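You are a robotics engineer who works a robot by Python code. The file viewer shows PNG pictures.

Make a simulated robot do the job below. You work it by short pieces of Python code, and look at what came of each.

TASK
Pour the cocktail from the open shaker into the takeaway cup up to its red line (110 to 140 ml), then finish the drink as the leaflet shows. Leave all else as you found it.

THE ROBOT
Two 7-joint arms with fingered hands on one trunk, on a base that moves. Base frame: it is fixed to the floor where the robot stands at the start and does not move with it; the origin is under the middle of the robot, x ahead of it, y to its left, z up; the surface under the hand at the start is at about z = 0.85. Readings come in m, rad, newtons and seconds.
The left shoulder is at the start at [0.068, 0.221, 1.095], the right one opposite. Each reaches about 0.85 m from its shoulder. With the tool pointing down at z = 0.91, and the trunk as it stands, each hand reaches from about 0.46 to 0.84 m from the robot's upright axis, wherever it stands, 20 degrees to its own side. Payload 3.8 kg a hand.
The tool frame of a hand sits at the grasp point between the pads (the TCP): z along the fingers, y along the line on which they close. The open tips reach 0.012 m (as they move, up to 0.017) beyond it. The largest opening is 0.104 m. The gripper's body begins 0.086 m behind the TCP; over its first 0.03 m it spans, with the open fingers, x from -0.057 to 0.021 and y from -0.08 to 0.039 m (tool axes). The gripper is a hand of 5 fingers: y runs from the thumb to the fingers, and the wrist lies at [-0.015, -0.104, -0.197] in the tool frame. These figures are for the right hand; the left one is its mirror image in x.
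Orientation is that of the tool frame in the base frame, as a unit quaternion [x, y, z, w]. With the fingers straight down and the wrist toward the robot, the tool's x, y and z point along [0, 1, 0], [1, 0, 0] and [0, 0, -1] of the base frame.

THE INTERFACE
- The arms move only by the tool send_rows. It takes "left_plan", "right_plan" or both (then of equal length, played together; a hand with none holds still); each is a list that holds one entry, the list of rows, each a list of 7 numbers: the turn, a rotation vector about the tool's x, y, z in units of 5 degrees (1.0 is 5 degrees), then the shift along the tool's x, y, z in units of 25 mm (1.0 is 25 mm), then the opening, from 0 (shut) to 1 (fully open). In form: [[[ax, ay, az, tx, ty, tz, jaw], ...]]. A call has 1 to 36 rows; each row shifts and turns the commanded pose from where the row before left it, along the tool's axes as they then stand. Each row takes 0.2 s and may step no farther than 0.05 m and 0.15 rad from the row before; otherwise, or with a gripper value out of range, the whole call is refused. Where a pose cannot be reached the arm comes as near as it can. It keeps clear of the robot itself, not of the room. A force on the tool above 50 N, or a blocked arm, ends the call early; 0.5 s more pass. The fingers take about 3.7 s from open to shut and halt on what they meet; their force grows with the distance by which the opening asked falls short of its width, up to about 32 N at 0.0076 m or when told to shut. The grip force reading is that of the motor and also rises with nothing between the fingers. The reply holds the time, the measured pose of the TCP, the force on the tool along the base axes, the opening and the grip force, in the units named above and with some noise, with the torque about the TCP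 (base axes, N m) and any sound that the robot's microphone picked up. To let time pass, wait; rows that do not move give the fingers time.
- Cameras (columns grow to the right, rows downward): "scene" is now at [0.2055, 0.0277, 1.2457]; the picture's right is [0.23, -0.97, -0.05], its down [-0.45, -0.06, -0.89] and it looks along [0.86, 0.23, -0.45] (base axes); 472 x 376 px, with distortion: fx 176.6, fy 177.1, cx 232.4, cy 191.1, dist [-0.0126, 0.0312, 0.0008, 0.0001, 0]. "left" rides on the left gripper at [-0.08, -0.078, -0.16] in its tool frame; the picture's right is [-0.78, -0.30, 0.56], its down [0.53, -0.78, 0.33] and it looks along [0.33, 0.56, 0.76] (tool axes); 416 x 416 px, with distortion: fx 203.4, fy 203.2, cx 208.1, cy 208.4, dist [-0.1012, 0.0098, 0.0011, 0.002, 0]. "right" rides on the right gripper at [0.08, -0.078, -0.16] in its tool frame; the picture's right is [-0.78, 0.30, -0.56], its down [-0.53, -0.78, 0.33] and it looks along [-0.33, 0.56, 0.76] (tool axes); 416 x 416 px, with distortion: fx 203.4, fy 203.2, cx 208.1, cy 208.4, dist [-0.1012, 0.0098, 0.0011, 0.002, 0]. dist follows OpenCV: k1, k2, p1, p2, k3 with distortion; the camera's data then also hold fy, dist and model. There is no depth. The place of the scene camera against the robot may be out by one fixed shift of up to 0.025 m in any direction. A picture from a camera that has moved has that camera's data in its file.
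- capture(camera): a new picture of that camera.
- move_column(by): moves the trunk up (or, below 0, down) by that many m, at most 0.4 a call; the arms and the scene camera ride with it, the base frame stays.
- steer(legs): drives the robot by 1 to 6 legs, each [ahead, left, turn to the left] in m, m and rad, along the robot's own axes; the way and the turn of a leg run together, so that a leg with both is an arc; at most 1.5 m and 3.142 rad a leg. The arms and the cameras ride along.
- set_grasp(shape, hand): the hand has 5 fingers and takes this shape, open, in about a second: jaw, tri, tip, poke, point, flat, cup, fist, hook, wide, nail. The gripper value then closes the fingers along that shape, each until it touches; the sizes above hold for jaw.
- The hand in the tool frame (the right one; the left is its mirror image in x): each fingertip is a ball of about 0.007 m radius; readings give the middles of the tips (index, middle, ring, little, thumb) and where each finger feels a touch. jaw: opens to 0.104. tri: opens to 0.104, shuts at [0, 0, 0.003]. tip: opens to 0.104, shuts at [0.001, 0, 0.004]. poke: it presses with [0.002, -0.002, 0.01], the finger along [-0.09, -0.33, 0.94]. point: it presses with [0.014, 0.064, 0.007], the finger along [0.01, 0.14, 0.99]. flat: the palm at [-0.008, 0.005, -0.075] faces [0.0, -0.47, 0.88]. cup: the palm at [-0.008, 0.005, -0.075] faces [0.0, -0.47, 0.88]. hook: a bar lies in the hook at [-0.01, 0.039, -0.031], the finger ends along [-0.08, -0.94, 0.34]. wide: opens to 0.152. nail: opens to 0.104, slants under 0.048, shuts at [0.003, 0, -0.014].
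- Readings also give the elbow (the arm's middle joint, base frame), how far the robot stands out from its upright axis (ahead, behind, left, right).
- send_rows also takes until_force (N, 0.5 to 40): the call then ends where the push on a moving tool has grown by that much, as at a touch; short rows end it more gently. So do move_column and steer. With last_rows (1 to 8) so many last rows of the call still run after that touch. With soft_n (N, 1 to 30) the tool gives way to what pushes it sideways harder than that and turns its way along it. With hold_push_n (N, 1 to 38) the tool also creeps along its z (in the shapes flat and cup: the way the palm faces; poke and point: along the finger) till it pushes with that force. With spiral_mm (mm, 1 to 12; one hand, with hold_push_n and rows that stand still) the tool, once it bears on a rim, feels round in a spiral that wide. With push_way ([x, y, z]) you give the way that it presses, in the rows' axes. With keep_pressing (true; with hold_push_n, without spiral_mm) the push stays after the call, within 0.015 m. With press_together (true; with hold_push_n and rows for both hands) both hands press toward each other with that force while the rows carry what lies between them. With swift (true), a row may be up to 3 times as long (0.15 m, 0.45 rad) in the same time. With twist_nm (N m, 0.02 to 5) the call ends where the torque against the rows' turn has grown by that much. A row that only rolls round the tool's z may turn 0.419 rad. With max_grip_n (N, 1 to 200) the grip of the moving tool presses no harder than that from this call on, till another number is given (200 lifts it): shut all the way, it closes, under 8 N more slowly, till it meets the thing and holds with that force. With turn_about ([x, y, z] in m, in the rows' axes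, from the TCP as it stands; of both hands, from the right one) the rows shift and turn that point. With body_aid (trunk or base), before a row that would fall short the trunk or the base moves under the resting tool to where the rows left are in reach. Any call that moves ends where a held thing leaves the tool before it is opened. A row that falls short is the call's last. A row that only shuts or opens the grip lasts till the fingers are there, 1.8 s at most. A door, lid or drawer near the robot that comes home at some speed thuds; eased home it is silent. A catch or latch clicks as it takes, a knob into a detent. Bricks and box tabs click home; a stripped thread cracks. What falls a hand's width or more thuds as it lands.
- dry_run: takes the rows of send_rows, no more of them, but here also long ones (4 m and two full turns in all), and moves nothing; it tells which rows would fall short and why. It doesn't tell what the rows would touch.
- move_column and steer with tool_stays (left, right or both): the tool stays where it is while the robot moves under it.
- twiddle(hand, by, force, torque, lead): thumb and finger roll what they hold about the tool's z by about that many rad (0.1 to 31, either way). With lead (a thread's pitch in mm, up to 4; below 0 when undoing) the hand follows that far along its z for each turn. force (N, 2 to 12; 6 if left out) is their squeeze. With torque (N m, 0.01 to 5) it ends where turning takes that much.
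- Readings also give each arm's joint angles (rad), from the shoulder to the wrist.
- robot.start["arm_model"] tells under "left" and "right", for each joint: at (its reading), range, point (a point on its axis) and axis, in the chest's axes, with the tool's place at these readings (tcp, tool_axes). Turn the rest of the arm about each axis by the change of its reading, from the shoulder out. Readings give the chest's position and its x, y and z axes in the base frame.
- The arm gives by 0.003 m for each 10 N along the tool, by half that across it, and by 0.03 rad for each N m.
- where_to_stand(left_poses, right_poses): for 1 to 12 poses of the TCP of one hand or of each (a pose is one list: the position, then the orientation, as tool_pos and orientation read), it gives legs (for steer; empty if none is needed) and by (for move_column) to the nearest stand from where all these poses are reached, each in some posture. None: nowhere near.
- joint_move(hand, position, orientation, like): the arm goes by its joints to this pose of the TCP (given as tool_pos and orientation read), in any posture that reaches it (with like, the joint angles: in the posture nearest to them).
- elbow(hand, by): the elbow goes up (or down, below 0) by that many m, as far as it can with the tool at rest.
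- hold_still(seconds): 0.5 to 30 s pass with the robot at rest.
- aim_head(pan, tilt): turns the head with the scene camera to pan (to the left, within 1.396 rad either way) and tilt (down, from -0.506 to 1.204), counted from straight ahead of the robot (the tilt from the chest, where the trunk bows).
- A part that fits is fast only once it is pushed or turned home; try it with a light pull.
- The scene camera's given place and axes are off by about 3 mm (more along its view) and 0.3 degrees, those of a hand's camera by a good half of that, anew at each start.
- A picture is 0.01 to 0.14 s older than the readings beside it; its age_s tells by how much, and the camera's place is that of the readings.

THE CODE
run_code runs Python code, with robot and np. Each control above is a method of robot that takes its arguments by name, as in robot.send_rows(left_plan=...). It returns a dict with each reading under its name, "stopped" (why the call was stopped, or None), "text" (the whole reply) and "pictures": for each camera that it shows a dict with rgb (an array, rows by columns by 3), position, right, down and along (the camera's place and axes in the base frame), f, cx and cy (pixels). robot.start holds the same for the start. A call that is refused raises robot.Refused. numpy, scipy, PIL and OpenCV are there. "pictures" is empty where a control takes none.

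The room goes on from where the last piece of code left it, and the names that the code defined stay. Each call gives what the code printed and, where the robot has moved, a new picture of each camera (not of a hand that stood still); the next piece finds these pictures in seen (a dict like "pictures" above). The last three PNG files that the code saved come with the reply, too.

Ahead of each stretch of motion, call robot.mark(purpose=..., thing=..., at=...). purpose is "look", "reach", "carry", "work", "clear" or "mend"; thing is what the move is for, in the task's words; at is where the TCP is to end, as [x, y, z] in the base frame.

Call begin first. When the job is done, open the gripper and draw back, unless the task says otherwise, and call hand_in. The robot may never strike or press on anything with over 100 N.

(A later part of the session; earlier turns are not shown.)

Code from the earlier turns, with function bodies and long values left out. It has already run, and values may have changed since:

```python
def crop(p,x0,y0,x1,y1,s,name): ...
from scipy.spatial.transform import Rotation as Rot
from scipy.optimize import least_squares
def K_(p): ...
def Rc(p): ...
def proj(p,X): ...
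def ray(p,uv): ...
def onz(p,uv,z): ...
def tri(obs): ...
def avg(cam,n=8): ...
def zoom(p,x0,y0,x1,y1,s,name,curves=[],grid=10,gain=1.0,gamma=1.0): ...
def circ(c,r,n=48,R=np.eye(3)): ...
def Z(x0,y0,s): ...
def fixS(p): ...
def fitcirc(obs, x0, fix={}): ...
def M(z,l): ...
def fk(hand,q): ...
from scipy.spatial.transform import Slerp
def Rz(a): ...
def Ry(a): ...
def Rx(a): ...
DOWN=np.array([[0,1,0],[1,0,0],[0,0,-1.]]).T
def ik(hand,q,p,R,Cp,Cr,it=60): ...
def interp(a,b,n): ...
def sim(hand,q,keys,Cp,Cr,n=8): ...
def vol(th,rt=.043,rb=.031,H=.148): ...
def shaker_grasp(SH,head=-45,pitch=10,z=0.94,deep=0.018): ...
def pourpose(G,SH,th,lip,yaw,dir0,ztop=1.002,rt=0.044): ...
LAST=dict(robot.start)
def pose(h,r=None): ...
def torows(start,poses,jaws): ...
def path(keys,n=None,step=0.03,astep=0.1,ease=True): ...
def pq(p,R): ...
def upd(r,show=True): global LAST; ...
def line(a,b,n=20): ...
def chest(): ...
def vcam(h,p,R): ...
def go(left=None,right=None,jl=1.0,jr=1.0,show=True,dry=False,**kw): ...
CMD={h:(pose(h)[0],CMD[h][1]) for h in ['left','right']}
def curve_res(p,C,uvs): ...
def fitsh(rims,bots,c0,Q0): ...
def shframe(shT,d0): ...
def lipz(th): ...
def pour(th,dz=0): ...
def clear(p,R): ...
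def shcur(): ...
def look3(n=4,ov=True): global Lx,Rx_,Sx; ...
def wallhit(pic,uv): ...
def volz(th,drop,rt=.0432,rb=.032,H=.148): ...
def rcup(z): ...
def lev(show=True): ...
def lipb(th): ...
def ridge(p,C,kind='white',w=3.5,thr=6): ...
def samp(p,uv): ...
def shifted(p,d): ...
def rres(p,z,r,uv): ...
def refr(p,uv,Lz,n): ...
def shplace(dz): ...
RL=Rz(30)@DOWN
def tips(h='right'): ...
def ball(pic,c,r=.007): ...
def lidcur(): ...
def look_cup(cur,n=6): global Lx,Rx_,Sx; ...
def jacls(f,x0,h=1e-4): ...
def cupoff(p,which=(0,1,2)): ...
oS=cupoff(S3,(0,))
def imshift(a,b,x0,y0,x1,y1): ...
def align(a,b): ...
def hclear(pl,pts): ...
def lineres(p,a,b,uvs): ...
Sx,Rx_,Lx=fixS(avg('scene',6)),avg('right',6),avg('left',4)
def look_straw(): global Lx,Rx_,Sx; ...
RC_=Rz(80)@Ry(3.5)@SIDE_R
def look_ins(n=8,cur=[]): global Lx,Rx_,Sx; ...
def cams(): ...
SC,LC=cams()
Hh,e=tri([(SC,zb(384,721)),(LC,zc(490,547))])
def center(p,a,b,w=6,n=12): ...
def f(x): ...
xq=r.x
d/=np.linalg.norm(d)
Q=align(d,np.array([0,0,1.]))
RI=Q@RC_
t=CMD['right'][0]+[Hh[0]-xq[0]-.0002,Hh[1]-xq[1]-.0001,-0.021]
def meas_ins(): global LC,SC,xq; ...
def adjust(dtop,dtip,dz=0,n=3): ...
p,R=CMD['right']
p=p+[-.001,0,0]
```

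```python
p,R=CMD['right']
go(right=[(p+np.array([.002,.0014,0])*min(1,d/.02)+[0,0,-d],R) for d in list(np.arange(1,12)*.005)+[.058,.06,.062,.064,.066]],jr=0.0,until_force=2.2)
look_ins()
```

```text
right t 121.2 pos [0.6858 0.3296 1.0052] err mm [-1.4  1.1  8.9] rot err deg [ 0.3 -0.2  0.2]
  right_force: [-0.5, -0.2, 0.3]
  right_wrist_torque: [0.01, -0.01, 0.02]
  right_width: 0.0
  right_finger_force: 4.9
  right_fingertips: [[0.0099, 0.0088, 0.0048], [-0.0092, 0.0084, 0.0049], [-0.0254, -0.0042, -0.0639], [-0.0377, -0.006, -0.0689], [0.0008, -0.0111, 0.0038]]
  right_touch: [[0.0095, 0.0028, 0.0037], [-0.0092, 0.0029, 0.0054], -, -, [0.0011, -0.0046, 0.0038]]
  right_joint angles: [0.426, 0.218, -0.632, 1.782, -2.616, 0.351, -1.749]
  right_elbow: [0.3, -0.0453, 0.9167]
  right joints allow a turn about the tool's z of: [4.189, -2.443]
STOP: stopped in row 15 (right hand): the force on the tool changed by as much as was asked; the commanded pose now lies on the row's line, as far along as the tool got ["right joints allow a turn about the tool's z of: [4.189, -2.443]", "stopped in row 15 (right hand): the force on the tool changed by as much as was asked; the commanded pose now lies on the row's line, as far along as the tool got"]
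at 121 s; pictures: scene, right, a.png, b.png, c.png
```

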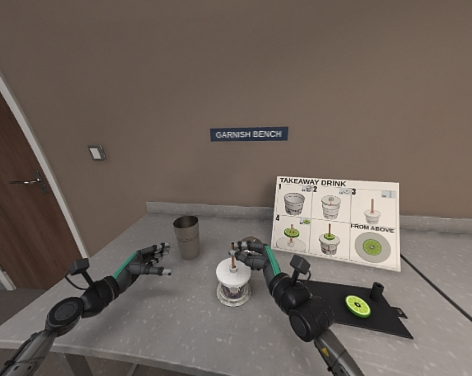

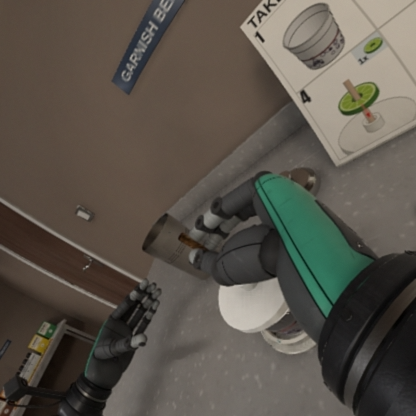

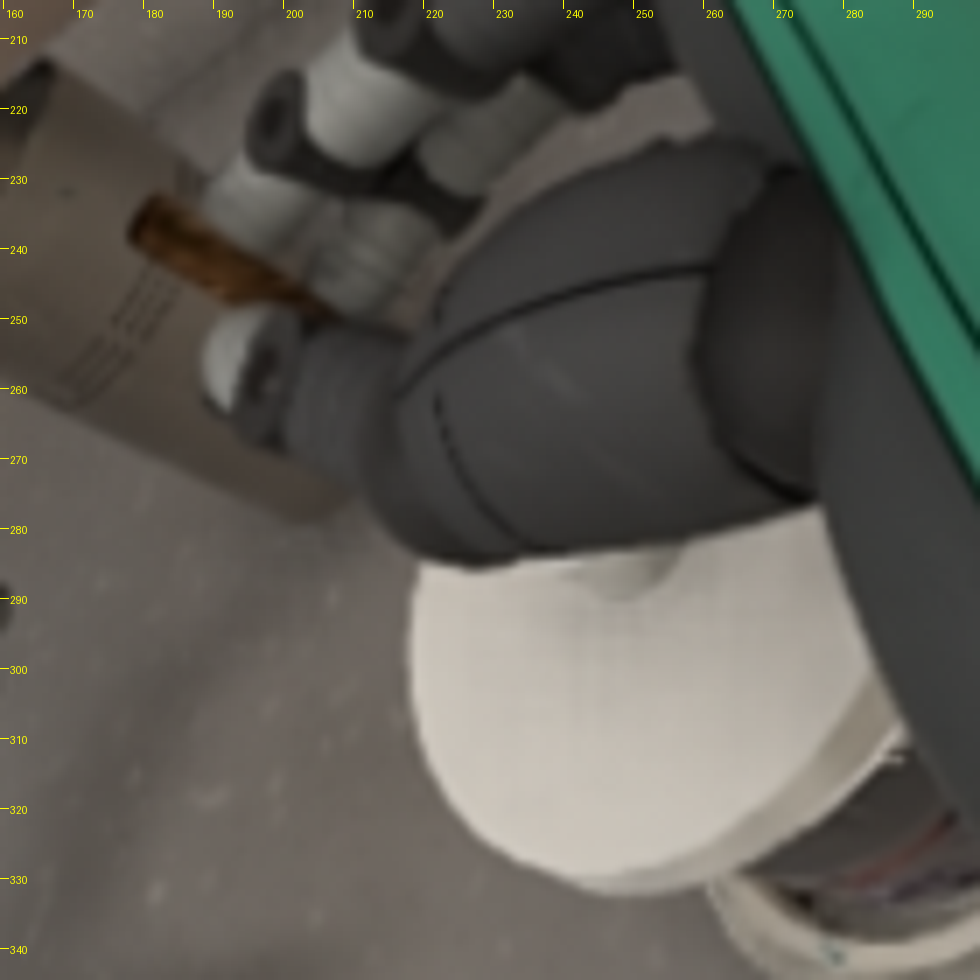

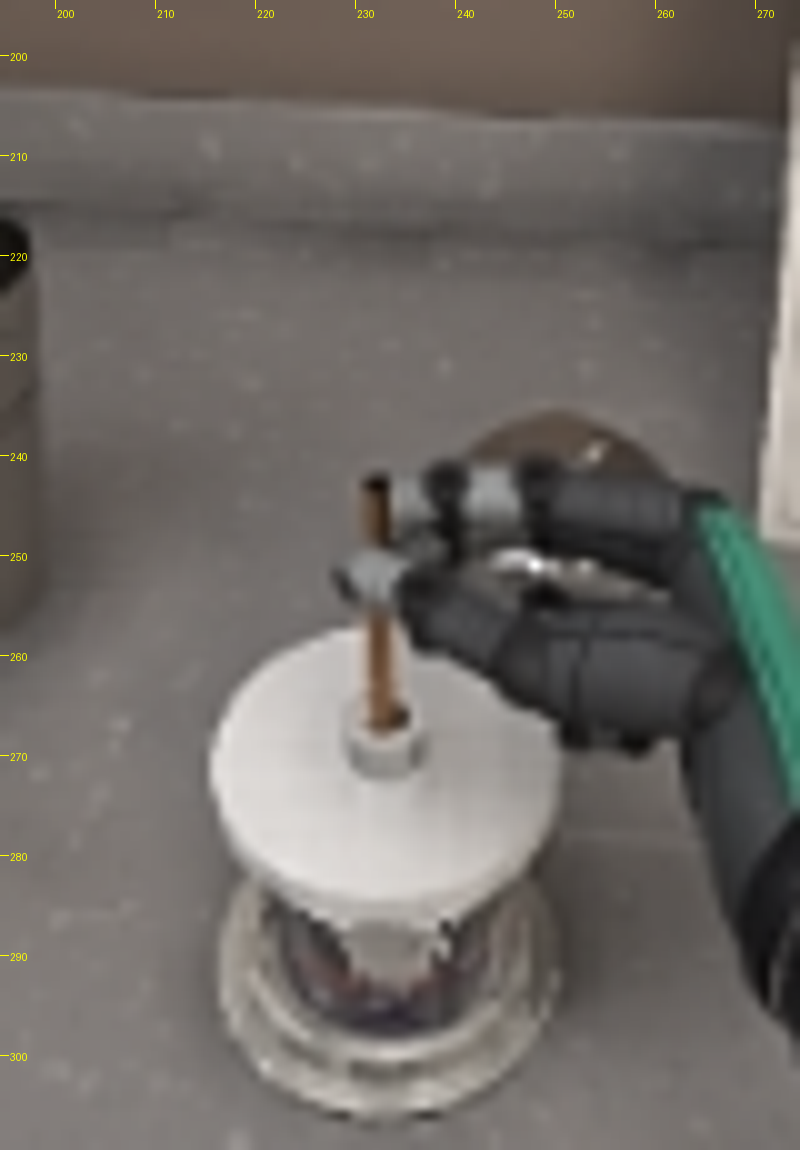

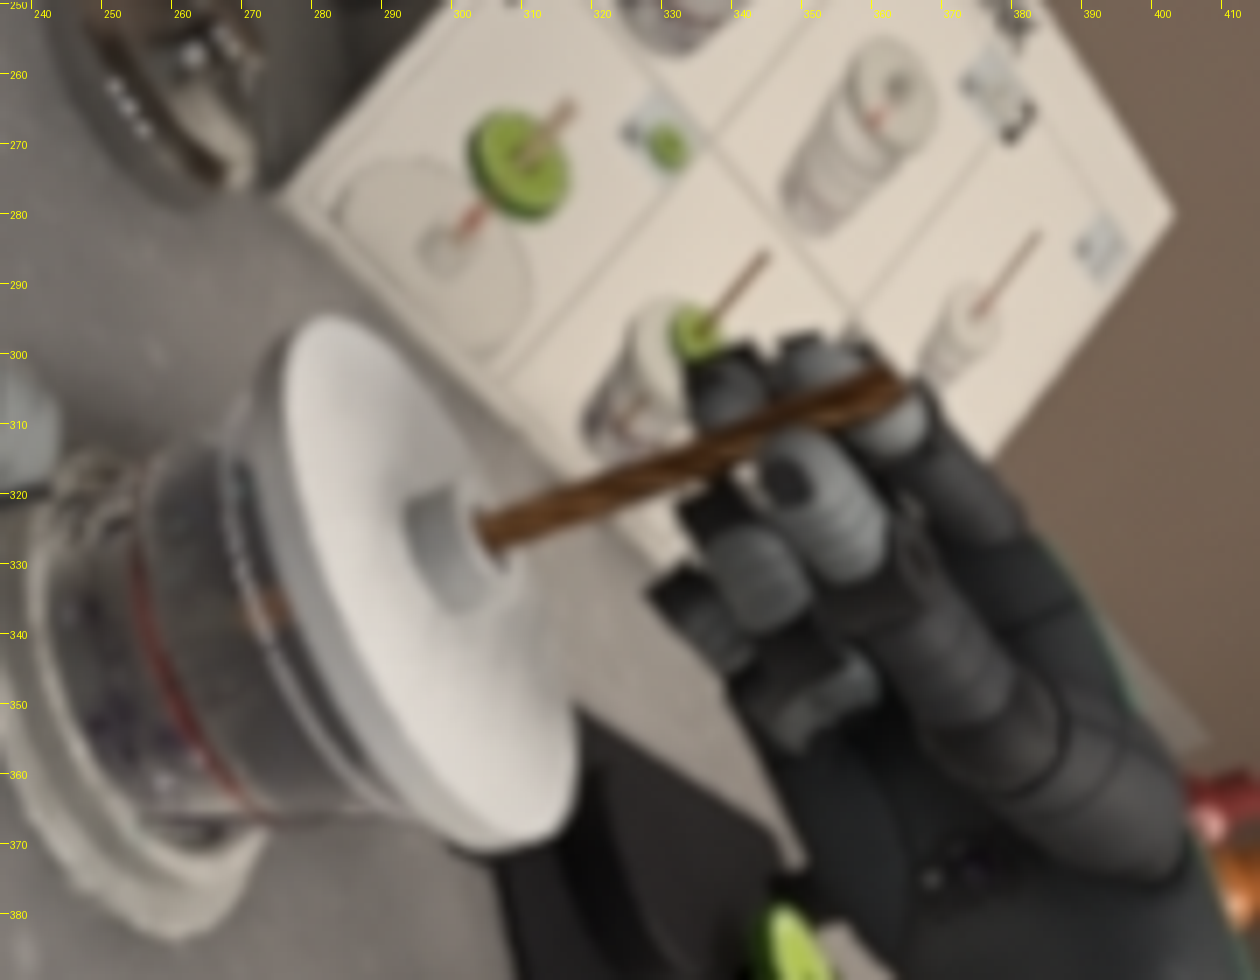

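```python
LIME=np.array([0.6966,0.0012]); RM=Rz(20)@DOWN
p,R=CMD['right']
mid=Slerp([0,1],Rot.from_matrix([R,RM]))
keys=[(p,R),(p-0.035*R[:,2]+[0,0,.004],R),(np.array([.688,.17,1.0]),mid(.4).as_matrix()),(np.array([.695,.04,.955]),mid(.9).as_matrix()),(np.r_[LIME,.90],RM)]
pl=path(keys,n=24)
sim('right',LAST['right_joint angles'],keys[1:],*chest())
print(min(hclear(pl,line([.7475,-.061,.85],[.7475,-.061,.907])))-.0105)
if go(right=pl+[(np.r_[LIME,.876],RM)],jr=.72,dry=True):
    robot.mark(purpose='clear',thing='straw',at=list(map(float,keys[1][0])))
    go(right=[(p,R)],jr=.25,show=False); print(LAST['right_width'])
    robot.mark(purpose='reach',thing='lime wheel',at=[float(LIME[0]),float(LIME[1]),0.8765])
    go(right=pl,jr=list(np.linspace(.25,.72,14))+[.72]*10)
    Sx,Rx_,Lx=fixS(avg('scene',8)),avg('right',8),avg('left',8); Sst,Lst=Sx,Lx
    cur=[circ([*LIME,.8775],.0258),circ([*LIME,.8675],.0258)]
    zoom(Rx_,150,190,260,310,9,'a.png',cur+[(ball(Rx_,t),(255,0,0)) for t in tips()[[0,1,4]]]); zoom(Sx,205,230,265,310,12,'b.png'); zoom(Lx,266,280,416,416,8,'c.png',cur+[(ball(Lx,t),(255,0,0)) for t in tips()[[0,1,4]]])
```

```text
[0.68  0.295 1.011] [ 0.41  0.34 -0.61  1.86 -2.54  0.34 -1.73] err 0.0001 elb [ 0.29 -0.08  0.92] wr [0.543 0.118 1.001]
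[0.688 0.17  1.   ] [ 0.81  0.88 -0.79  1.93 -2.01  0.63 -2.12] err 0.0000 elb [ 0.33 -0.21  1.04] wr [ 0.578 -0.     1.095]
[0.695 0.04  0.955] [ 1.07  1.   -0.94  1.85 -2.02  1.07 -2.64] err 0.0000 elb [ 0.34 -0.23  1.09] wr [ 0.602 -0.036  1.144]
[0.697 0.001 0.9  ] [ 1.02  1.02 -1.01  1.81 -2.13  1.02 -2.75] err 0.0001 elb [ 0.33 -0.23  1.09] wr [ 0.604 -0.049  1.097]
0.026499999999999996
every row is in reach
right fingertips at the last pose, as now bent (base frame): [[0.699, 0.012, 0.872], [0.705, -0.005, 0.872], [0.699, -0.025, 0.941], [0.702, -0.036, 0.946], [0.684, -0.002, 0.873]]
STOP: None ["right joints allow a turn about the tool's z of: [4.189, -2.443]"]
0.0271
right t 128.0 pos [6.967e-01 7.000e-04 8.998e-01] err mm [ 0.1 -0.5 -0.2] rot err deg [-0.3  0.2 -0.2]
  right_force: [0.0, -0.5, 0.4]
  right_wrist_torque: [0.03, 0.01, -0.02]
  right_width: 0.074
  right_finger_force: 0.0
  right_fingertips: [[0.0088, 0.0443, 0.0039], [-0.008, 0.0438, 0.0033], [-0.0252, -0.007, -0.0559], [-0.0373, -0.0095, -0.0617], [-0.0001, -0.0464, 0.0027]]
  right_joint angles: [1.0, 1.016, -0.984, 1.813, -2.135, 1.038, -2.745]
  right_elbow: [0.3336, -0.2364, 1.0876]
  right joints allow a turn about the tool's z of: [5.934, -0.175]
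STOP: None ["right joints allow a turn about the tool's z of: [5.934, -0.175]"]
at 128 s; pictures: scene, right, a.png, b.png, c.png
```

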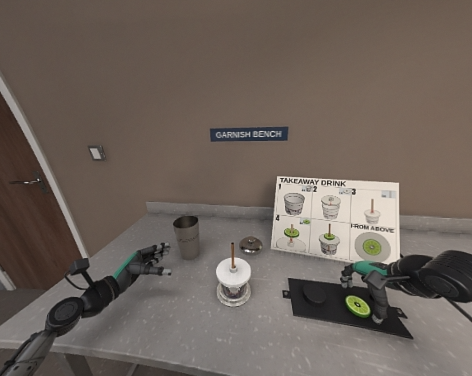

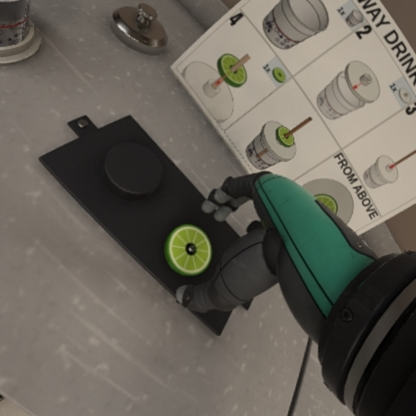

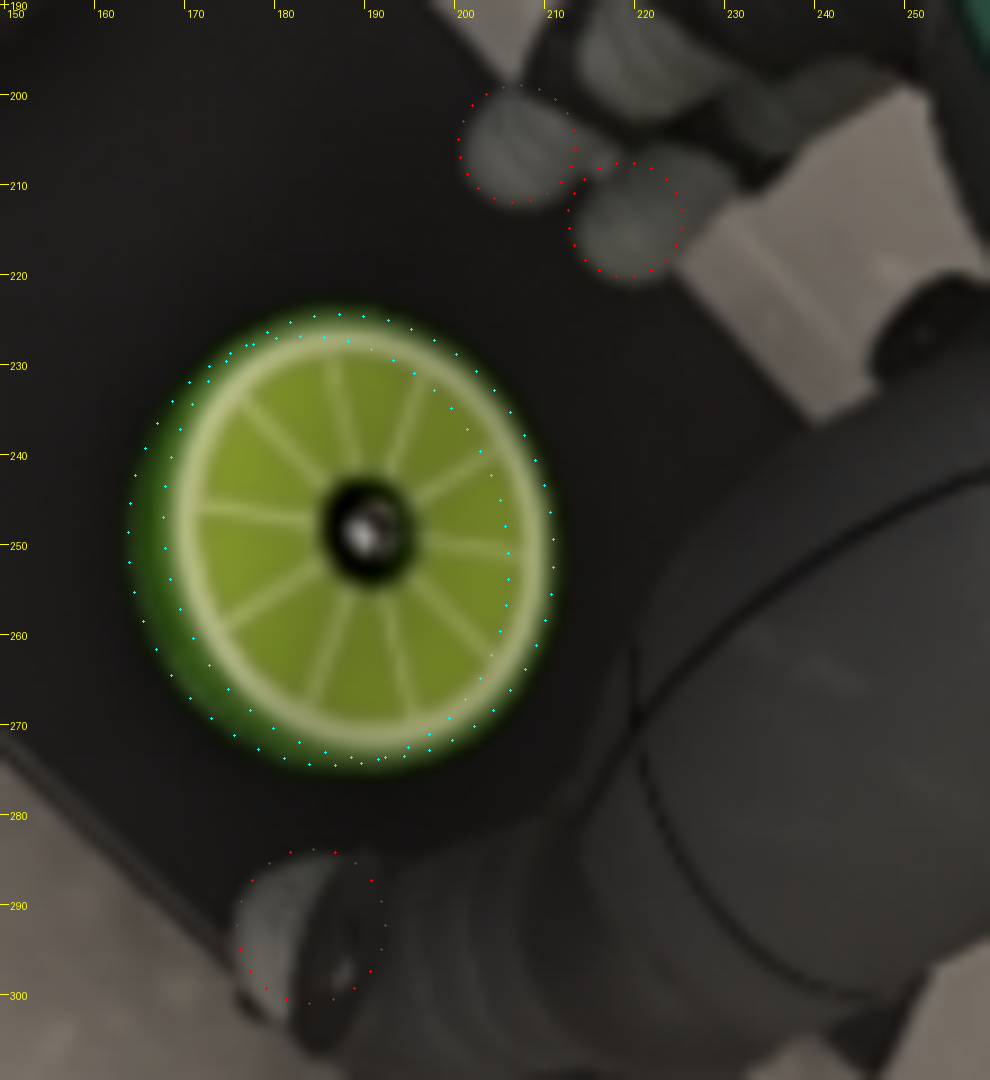

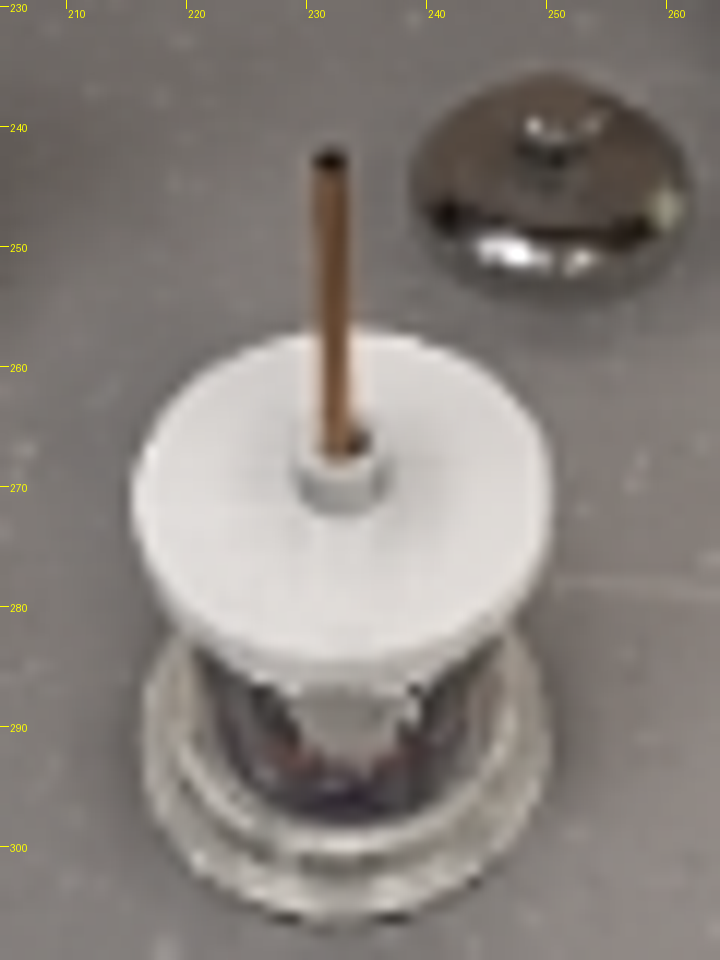

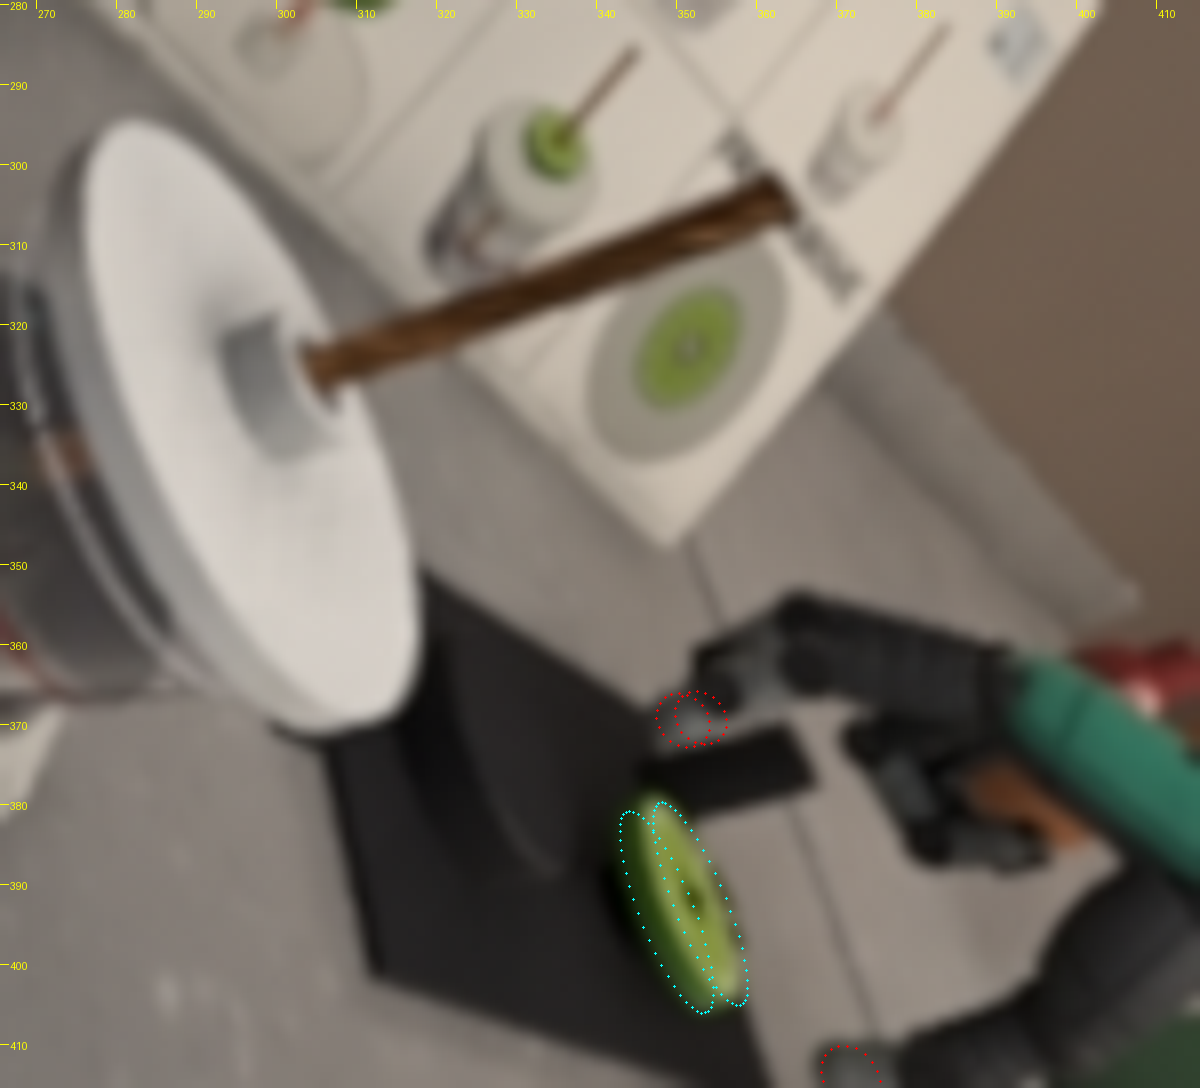

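```python
p,R=CMD['right']
go(right=path([(p,R),(np.r_[p[:2]+[.0005,.0005],.8755],R)],n=5),jr=[.72,.72,.7,.67,.65],show=False); print(LAST['right_tool_pos'],LAST['right_force'])
go(right=[CMD['right']]*2,jr=0.0,max_grip_n=6)
Sx,Rx_,Lx=fixS(avg('scene',4)),avg('right',6),avg('left',6)
zoom(Rx_,150,190,260,310,9,'a.png',cur+[(ball(Rx_,t),(255,0,0)) for t in tips()[[0,1,4]]]); zoom(Lx,326,346,416,416,11,'c.png',cur+[(ball(Lx,t),(255,0,0)) for t in tips()[[0,1,4]]])
```

```text
STOP: None ["right joints allow a turn about the tool's z of: [3.316, -0.175]"]
[0.6957, -0.0003, 0.8747] [0.6, -0.3, -0.4]
right t 131.2 pos [ 6.958e-01 -1.000e-04  8.751e-01] err mm [-1.3 -1.8 -0.4] rot err deg [-0.1  0.3 -0.2]
  right_force: [0.5, -0.7, 0.2]
  right_mean force: [0.15, 0.05, 0.03]
  right_wrist_torque: [0.0, 0.01, 0.04]
  right_width: 0.0439
  right_finger_force: 5.9
  right_fingertips: [[0.0092, 0.029, 0.0034], [-0.0086, 0.0279, 0.0038], [-0.0246, -0.0066, -0.0611], [-0.036, -0.008, -0.0668], [-0.0001, -0.0322, 0.0029]]
  right_touch: [[0.0087, 0.0245, 0.0048], [-0.0059, 0.0227, 0.0045], -, -, [-0.0005, -0.0263, 0.0024]]
  right_joint angles: [0.963, 1.005, -1.004, 1.787, -2.168, 0.986, -2.744]
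  right_elbow: [0.3281, -0.2324, 1.0783]
  right joints allow a turn about the tool's z of: [3.316, -0.175]
STOP: None ["right joints allow a turn about the tool's z of: [3.316, -0.175]"]
at 131 s; pictures: scene, right, a.png, c.png
```

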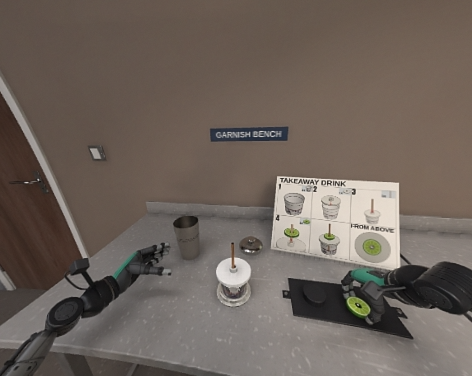

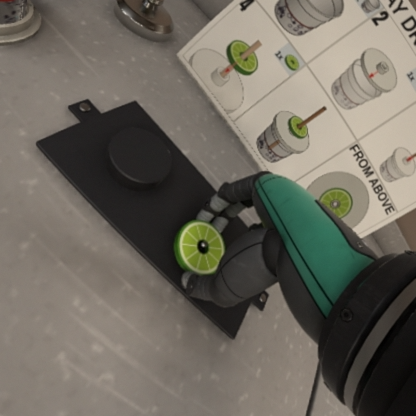

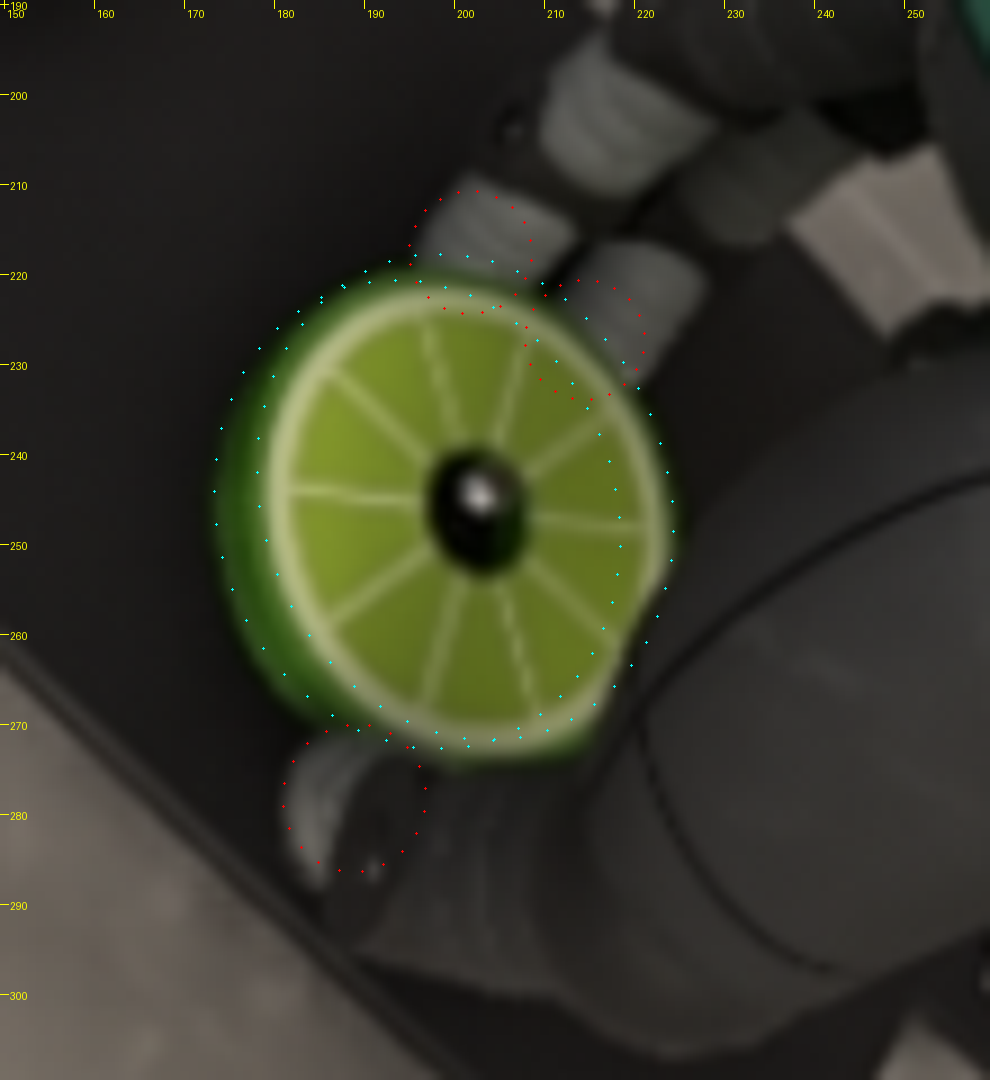

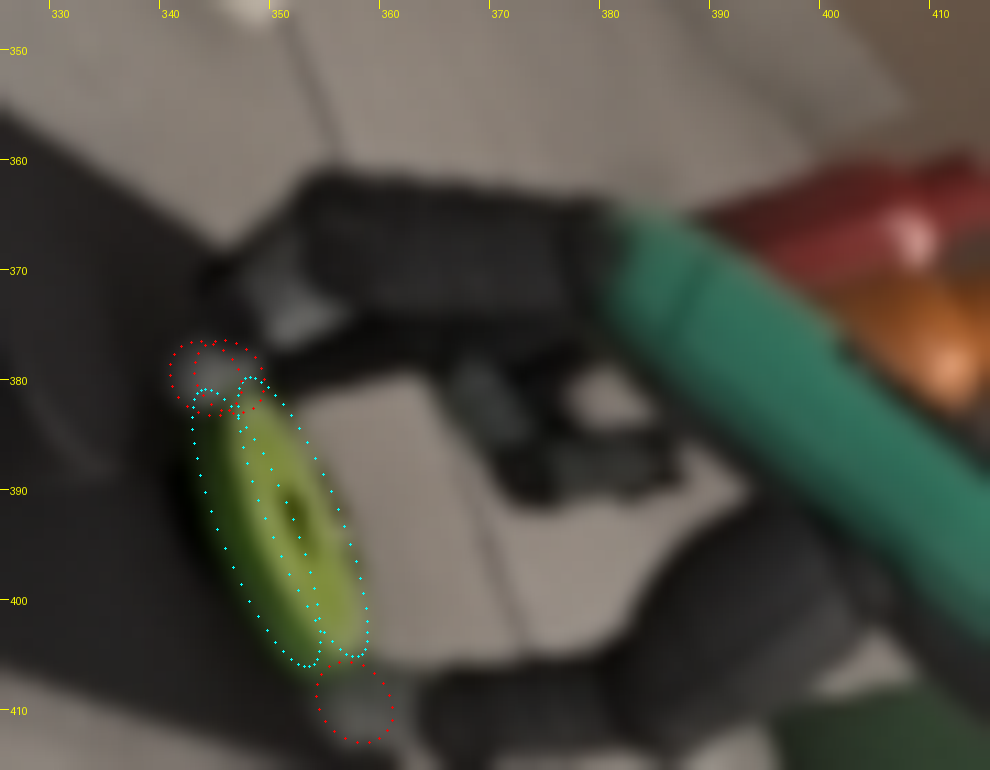

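```python
robot.mark(purpose='carry',thing='lime wheel',at=[0.686,0.335,0.955])
p,R=CMD['right']; Rlime=Rx_
hov=np.array([0.6855,0.3342,1.047])-RL@np.array([.0003,-.0012,0])
keys=[(p,R),(p+[0,0,.025],R),(np.array([.695,.09,.985]),Rz(22)@DOWN),(np.array([.69,.27,1.058]),Rz(28)@DOWN),(hov,RL)]
pl=path(keys,n=22)
if go(right=pl,jr=0.0,dry=True): go(right=pl,jr=0.0)
def look_lime(n=8,cur=[]):
    global Sx,Rx_,Lx,SC,LC
    Sx,Rx_,Lx=fixS(avg('scene',n)),avg('right',n),avg('left',n); SC,LC=cams()
    zoom(Rx_,120,200,240,305,9,'a.png',cur); zoom(SC,205,212,265,292,13,'b.png',cur); zoom(LC,276,250,416,375,9,'c.png',cur)
look_lime()
```

```text
every row is in reach
right fingertips at the last pose, as now bent (base frame): [[0.707, 0.357, 1.043], [0.715, 0.34, 1.043], [0.693, 0.309, 1.108], [0.697, 0.299, 1.114], [0.658, 0.318, 1.044]]
right t 136.1 pos [0.6864 0.3351 1.0468] err mm [-0.3  0.6 -0.2] rot err deg [-0.2 -0.3 -0.5]
  right_force: [0.6, -0.1, -0.1]
  right_wrist_torque: [-0.06, 0.0, 0.04]
  right_width: 0.0447
  right_finger_force: 6.2
  right_fingertips: [[0.0092, 0.029, 0.0034], [-0.0086, 0.0279, 0.0038], [-0.0245, -0.0031, -0.0659], [-0.0372, -0.0059, -0.0704], [-0.0001, -0.0322, 0.0029]]
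  right_touch: [[0.0077, 0.0233, 0.0044], [-0.0061, 0.0231, 0.0043], -, -, [-0.0004, -0.0276, 0.0031]]
  right_joint angles: [1.459, 0.134, -1.131, 1.47, -2.258, 1.443, -2.477]
  right_elbow: [0.4754, -0.0096, 1.1309]
  right joints allow a turn about the tool's z of: [1.571, -0.349]
STOP: None ["right joints allow a turn about the tool's z of: [1.571, -0.349]"]
at 136 s; pictures: scene, right, a.png, b.png, c.png
```

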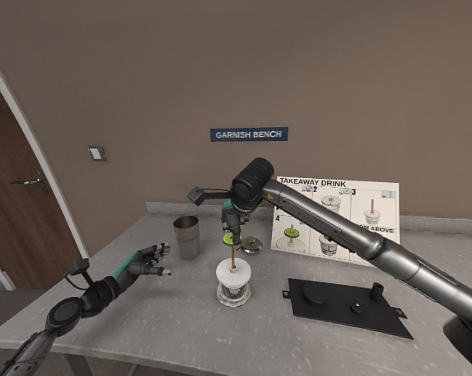

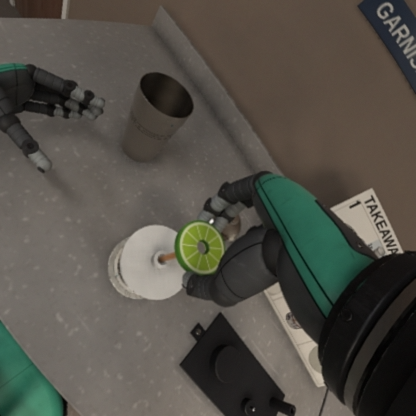

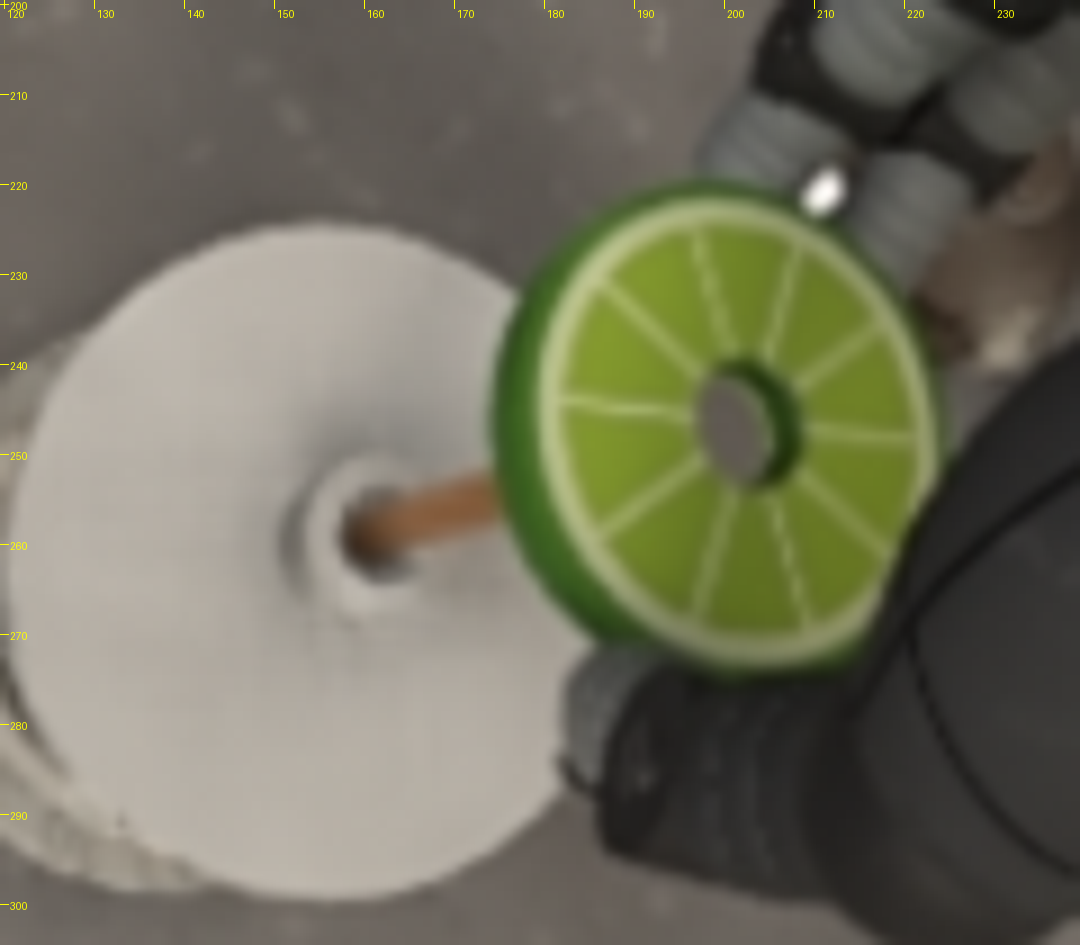

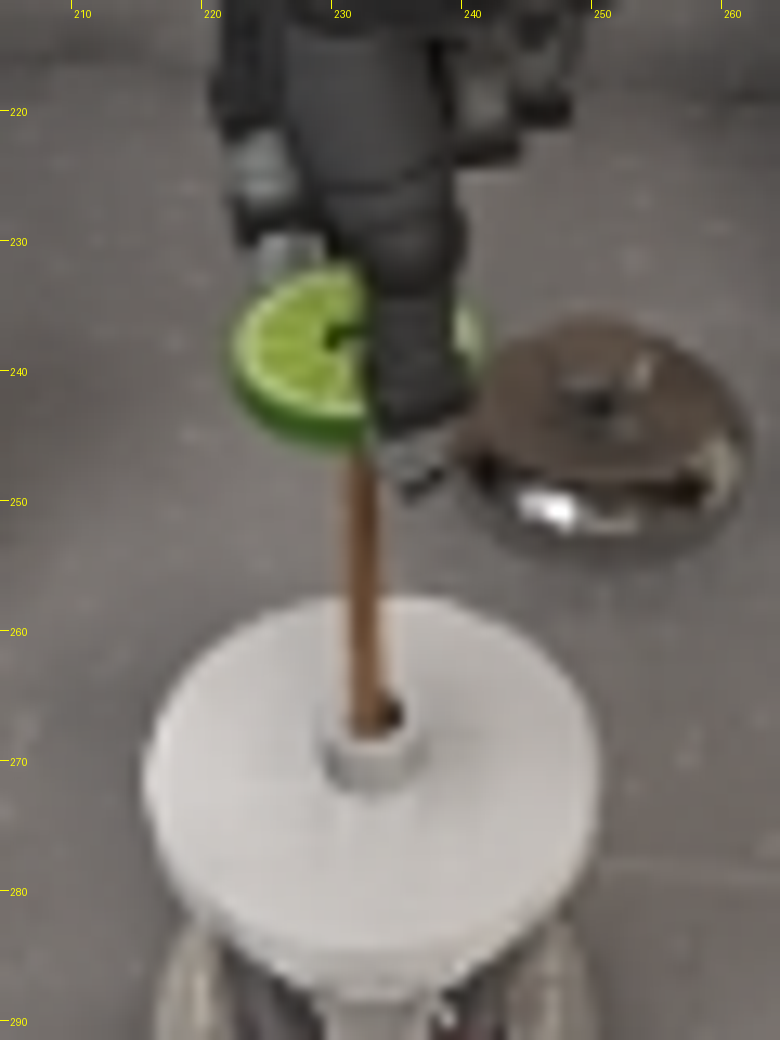

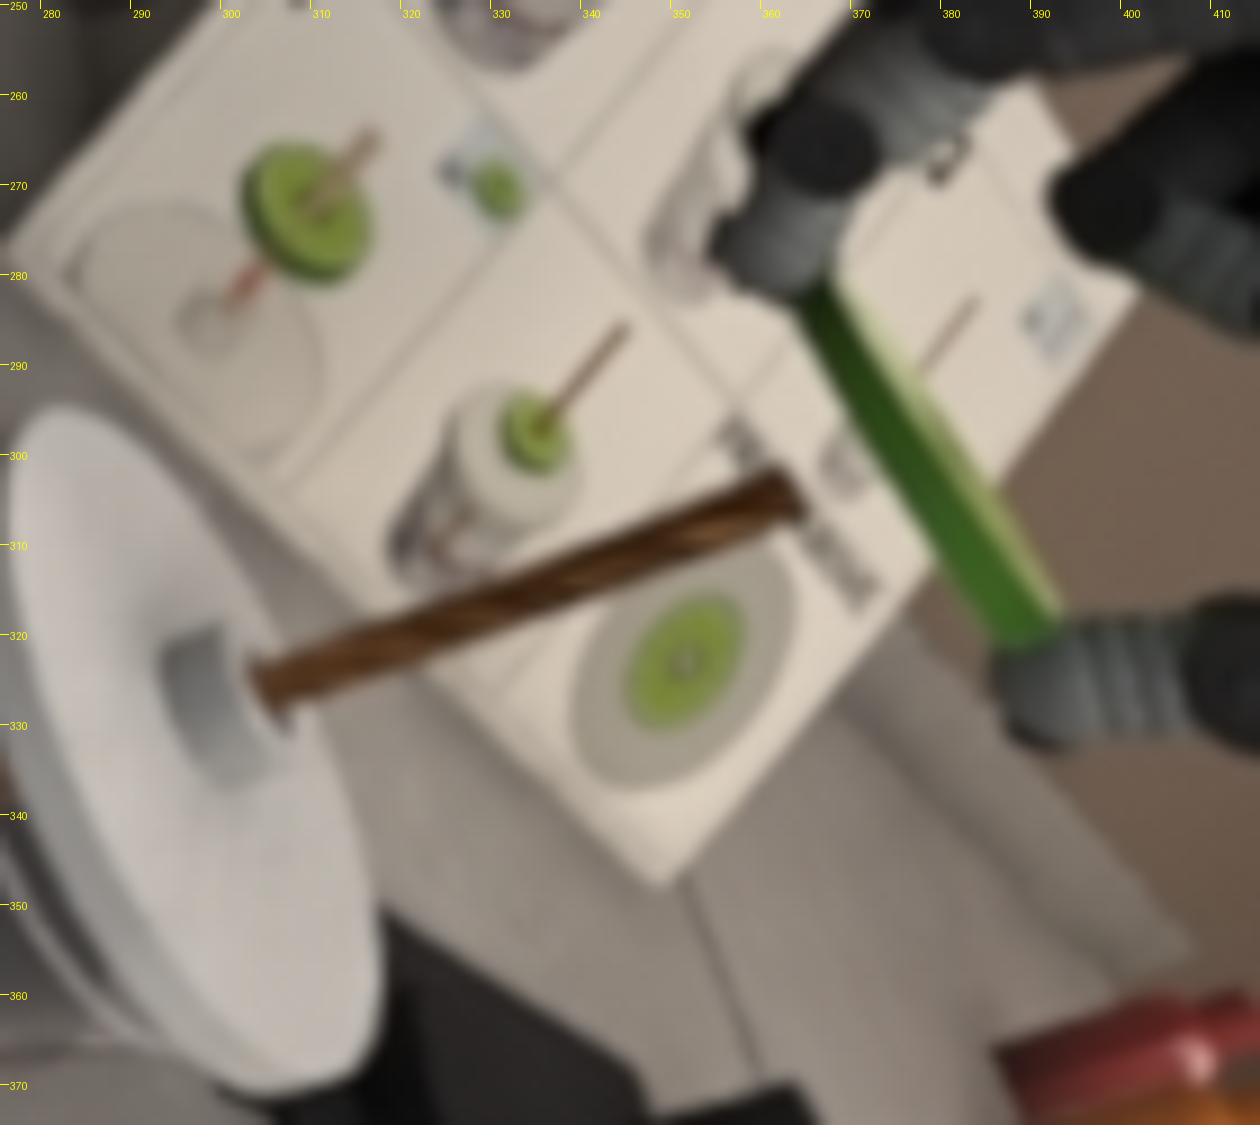

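```python
za=Z(120,200,9); zb=Z(205,212,13); zc=Z(276,250,9)
stp,e=tri([(shifted(Sst,oS),Z(205,230,12)(330,160)),(LC,zc(792,492))]); print('straw top',stp,e, stp-Hh)
lm,e=tri([(SC,zb(354,340)),(LC,zc(938,450))]); print('lime',lm,e,(lm-stp)*1000)
a=onz(Rx_,za(750,425),1.0485); b=onz(Rx_,za(374,536),0.946); print(a,b,(a-b)*1000)
cur=[circ([*stp[:2],lm[2]],.0258,60),circ([*stp[:2],lm[2]-.0095],.0258,60)]
zoom(SC,215,222,250,257,24,'b.png',cur); zoom(LC,346,266,406,336,15,'c.png',cur)
```

```text
straw top [0.68407597 0.33783163 1.03042866] [array([0. , 0.3]), array([ 0.2, -0.5])] [0.00024097 0.00029422 0.08334815]
lime [0.68153342 0.3375227  1.04987732] [array([0. , 0.3]), array([ 0.3, -0.6])] [-2.54255011 -0.30893332 19.4486607 ]
[0.68296146 0.33476588 1.0485    ] [0.68408816 0.33678404 0.946     ] [ -1.12669507  -2.01815735 102.5       ]
at 136 s; pictures: b.png, c.png
```

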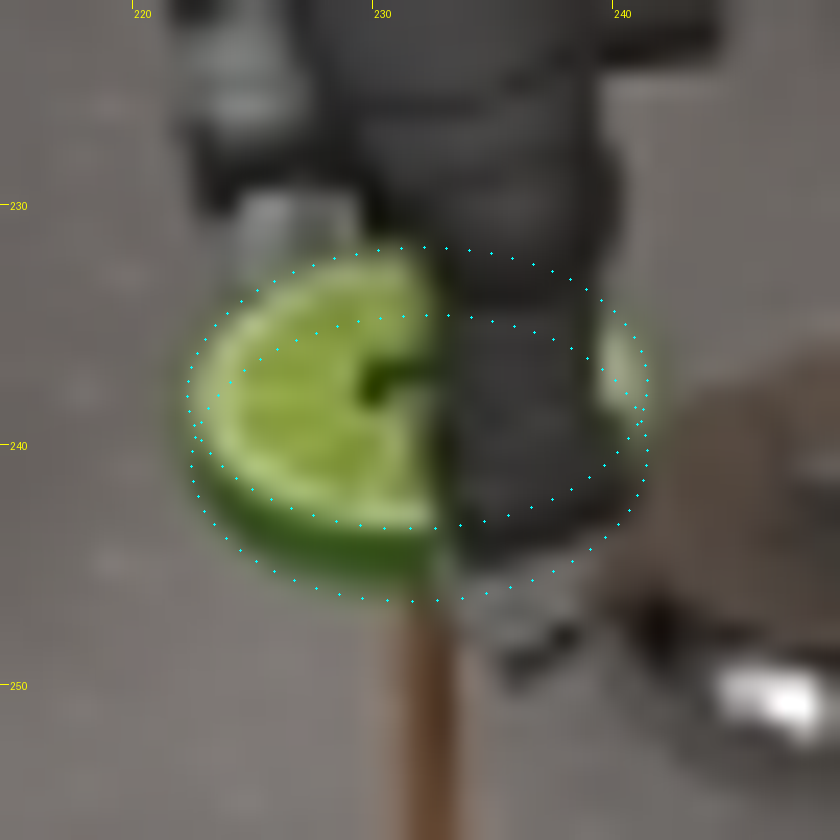

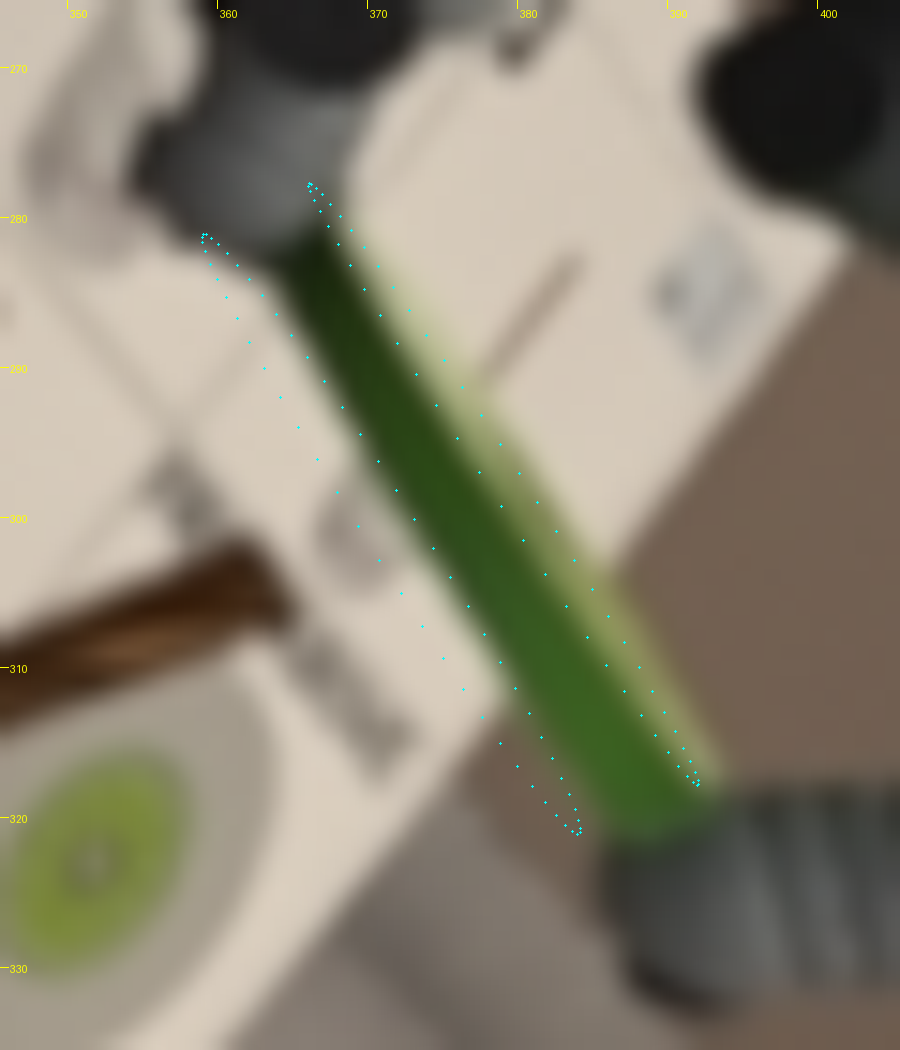

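```python
p,R=CMD['right']; p=p+[.0018,.0007,0]
robot.mark(purpose='work',thing='lime wheel',at=[float(p[0]),float(p[1]),0.953])
go(right=[(p+[0,0,-d],R) for d in [.004,.008,.011,.014,.018,.022,.027,.032]],jr=0.0,until_force=2.2)
look_lime(4)
```

```text
right t 138.2 pos [0.6857 0.3343 1.0132] err mm [-2.8 -0.9 -1.8] rot err deg [-0.2 -0.3 -0.5]
  right_force: [0.9, 0.0, -0.3]
  right_wrist_torque: [-0.02, -0.02, -0.01]
  right_width: 0.0448
  right_finger_force: 6.1
  right_fingertips: [[0.0092, 0.029, 0.0034], [-0.0086, 0.0279, 0.0038], [-0.0245, -0.0031, -0.0659], [-0.0372, -0.0059, -0.0704], [0.0013, -0.0321, 0.0031]]
  right_touch: [[0.0082, 0.0239, 0.0044], [-0.0065, 0.023, 0.004], -, -, [0.0009, -0.0268, 0.003]]
  right_joint angles: [1.412, 0.154, -1.173, 1.482, -2.292, 1.389, -2.461]
  right_elbow: [0.4689, -0.0151, 1.1177]
  right joints allow a turn about the tool's z of: [1.571, -0.349]
STOP: None ["right joints allow a turn about the tool's z of: [1.571, -0.349]"]
at 138 s; pictures: scene, right, a.png, b.png, c.png
```

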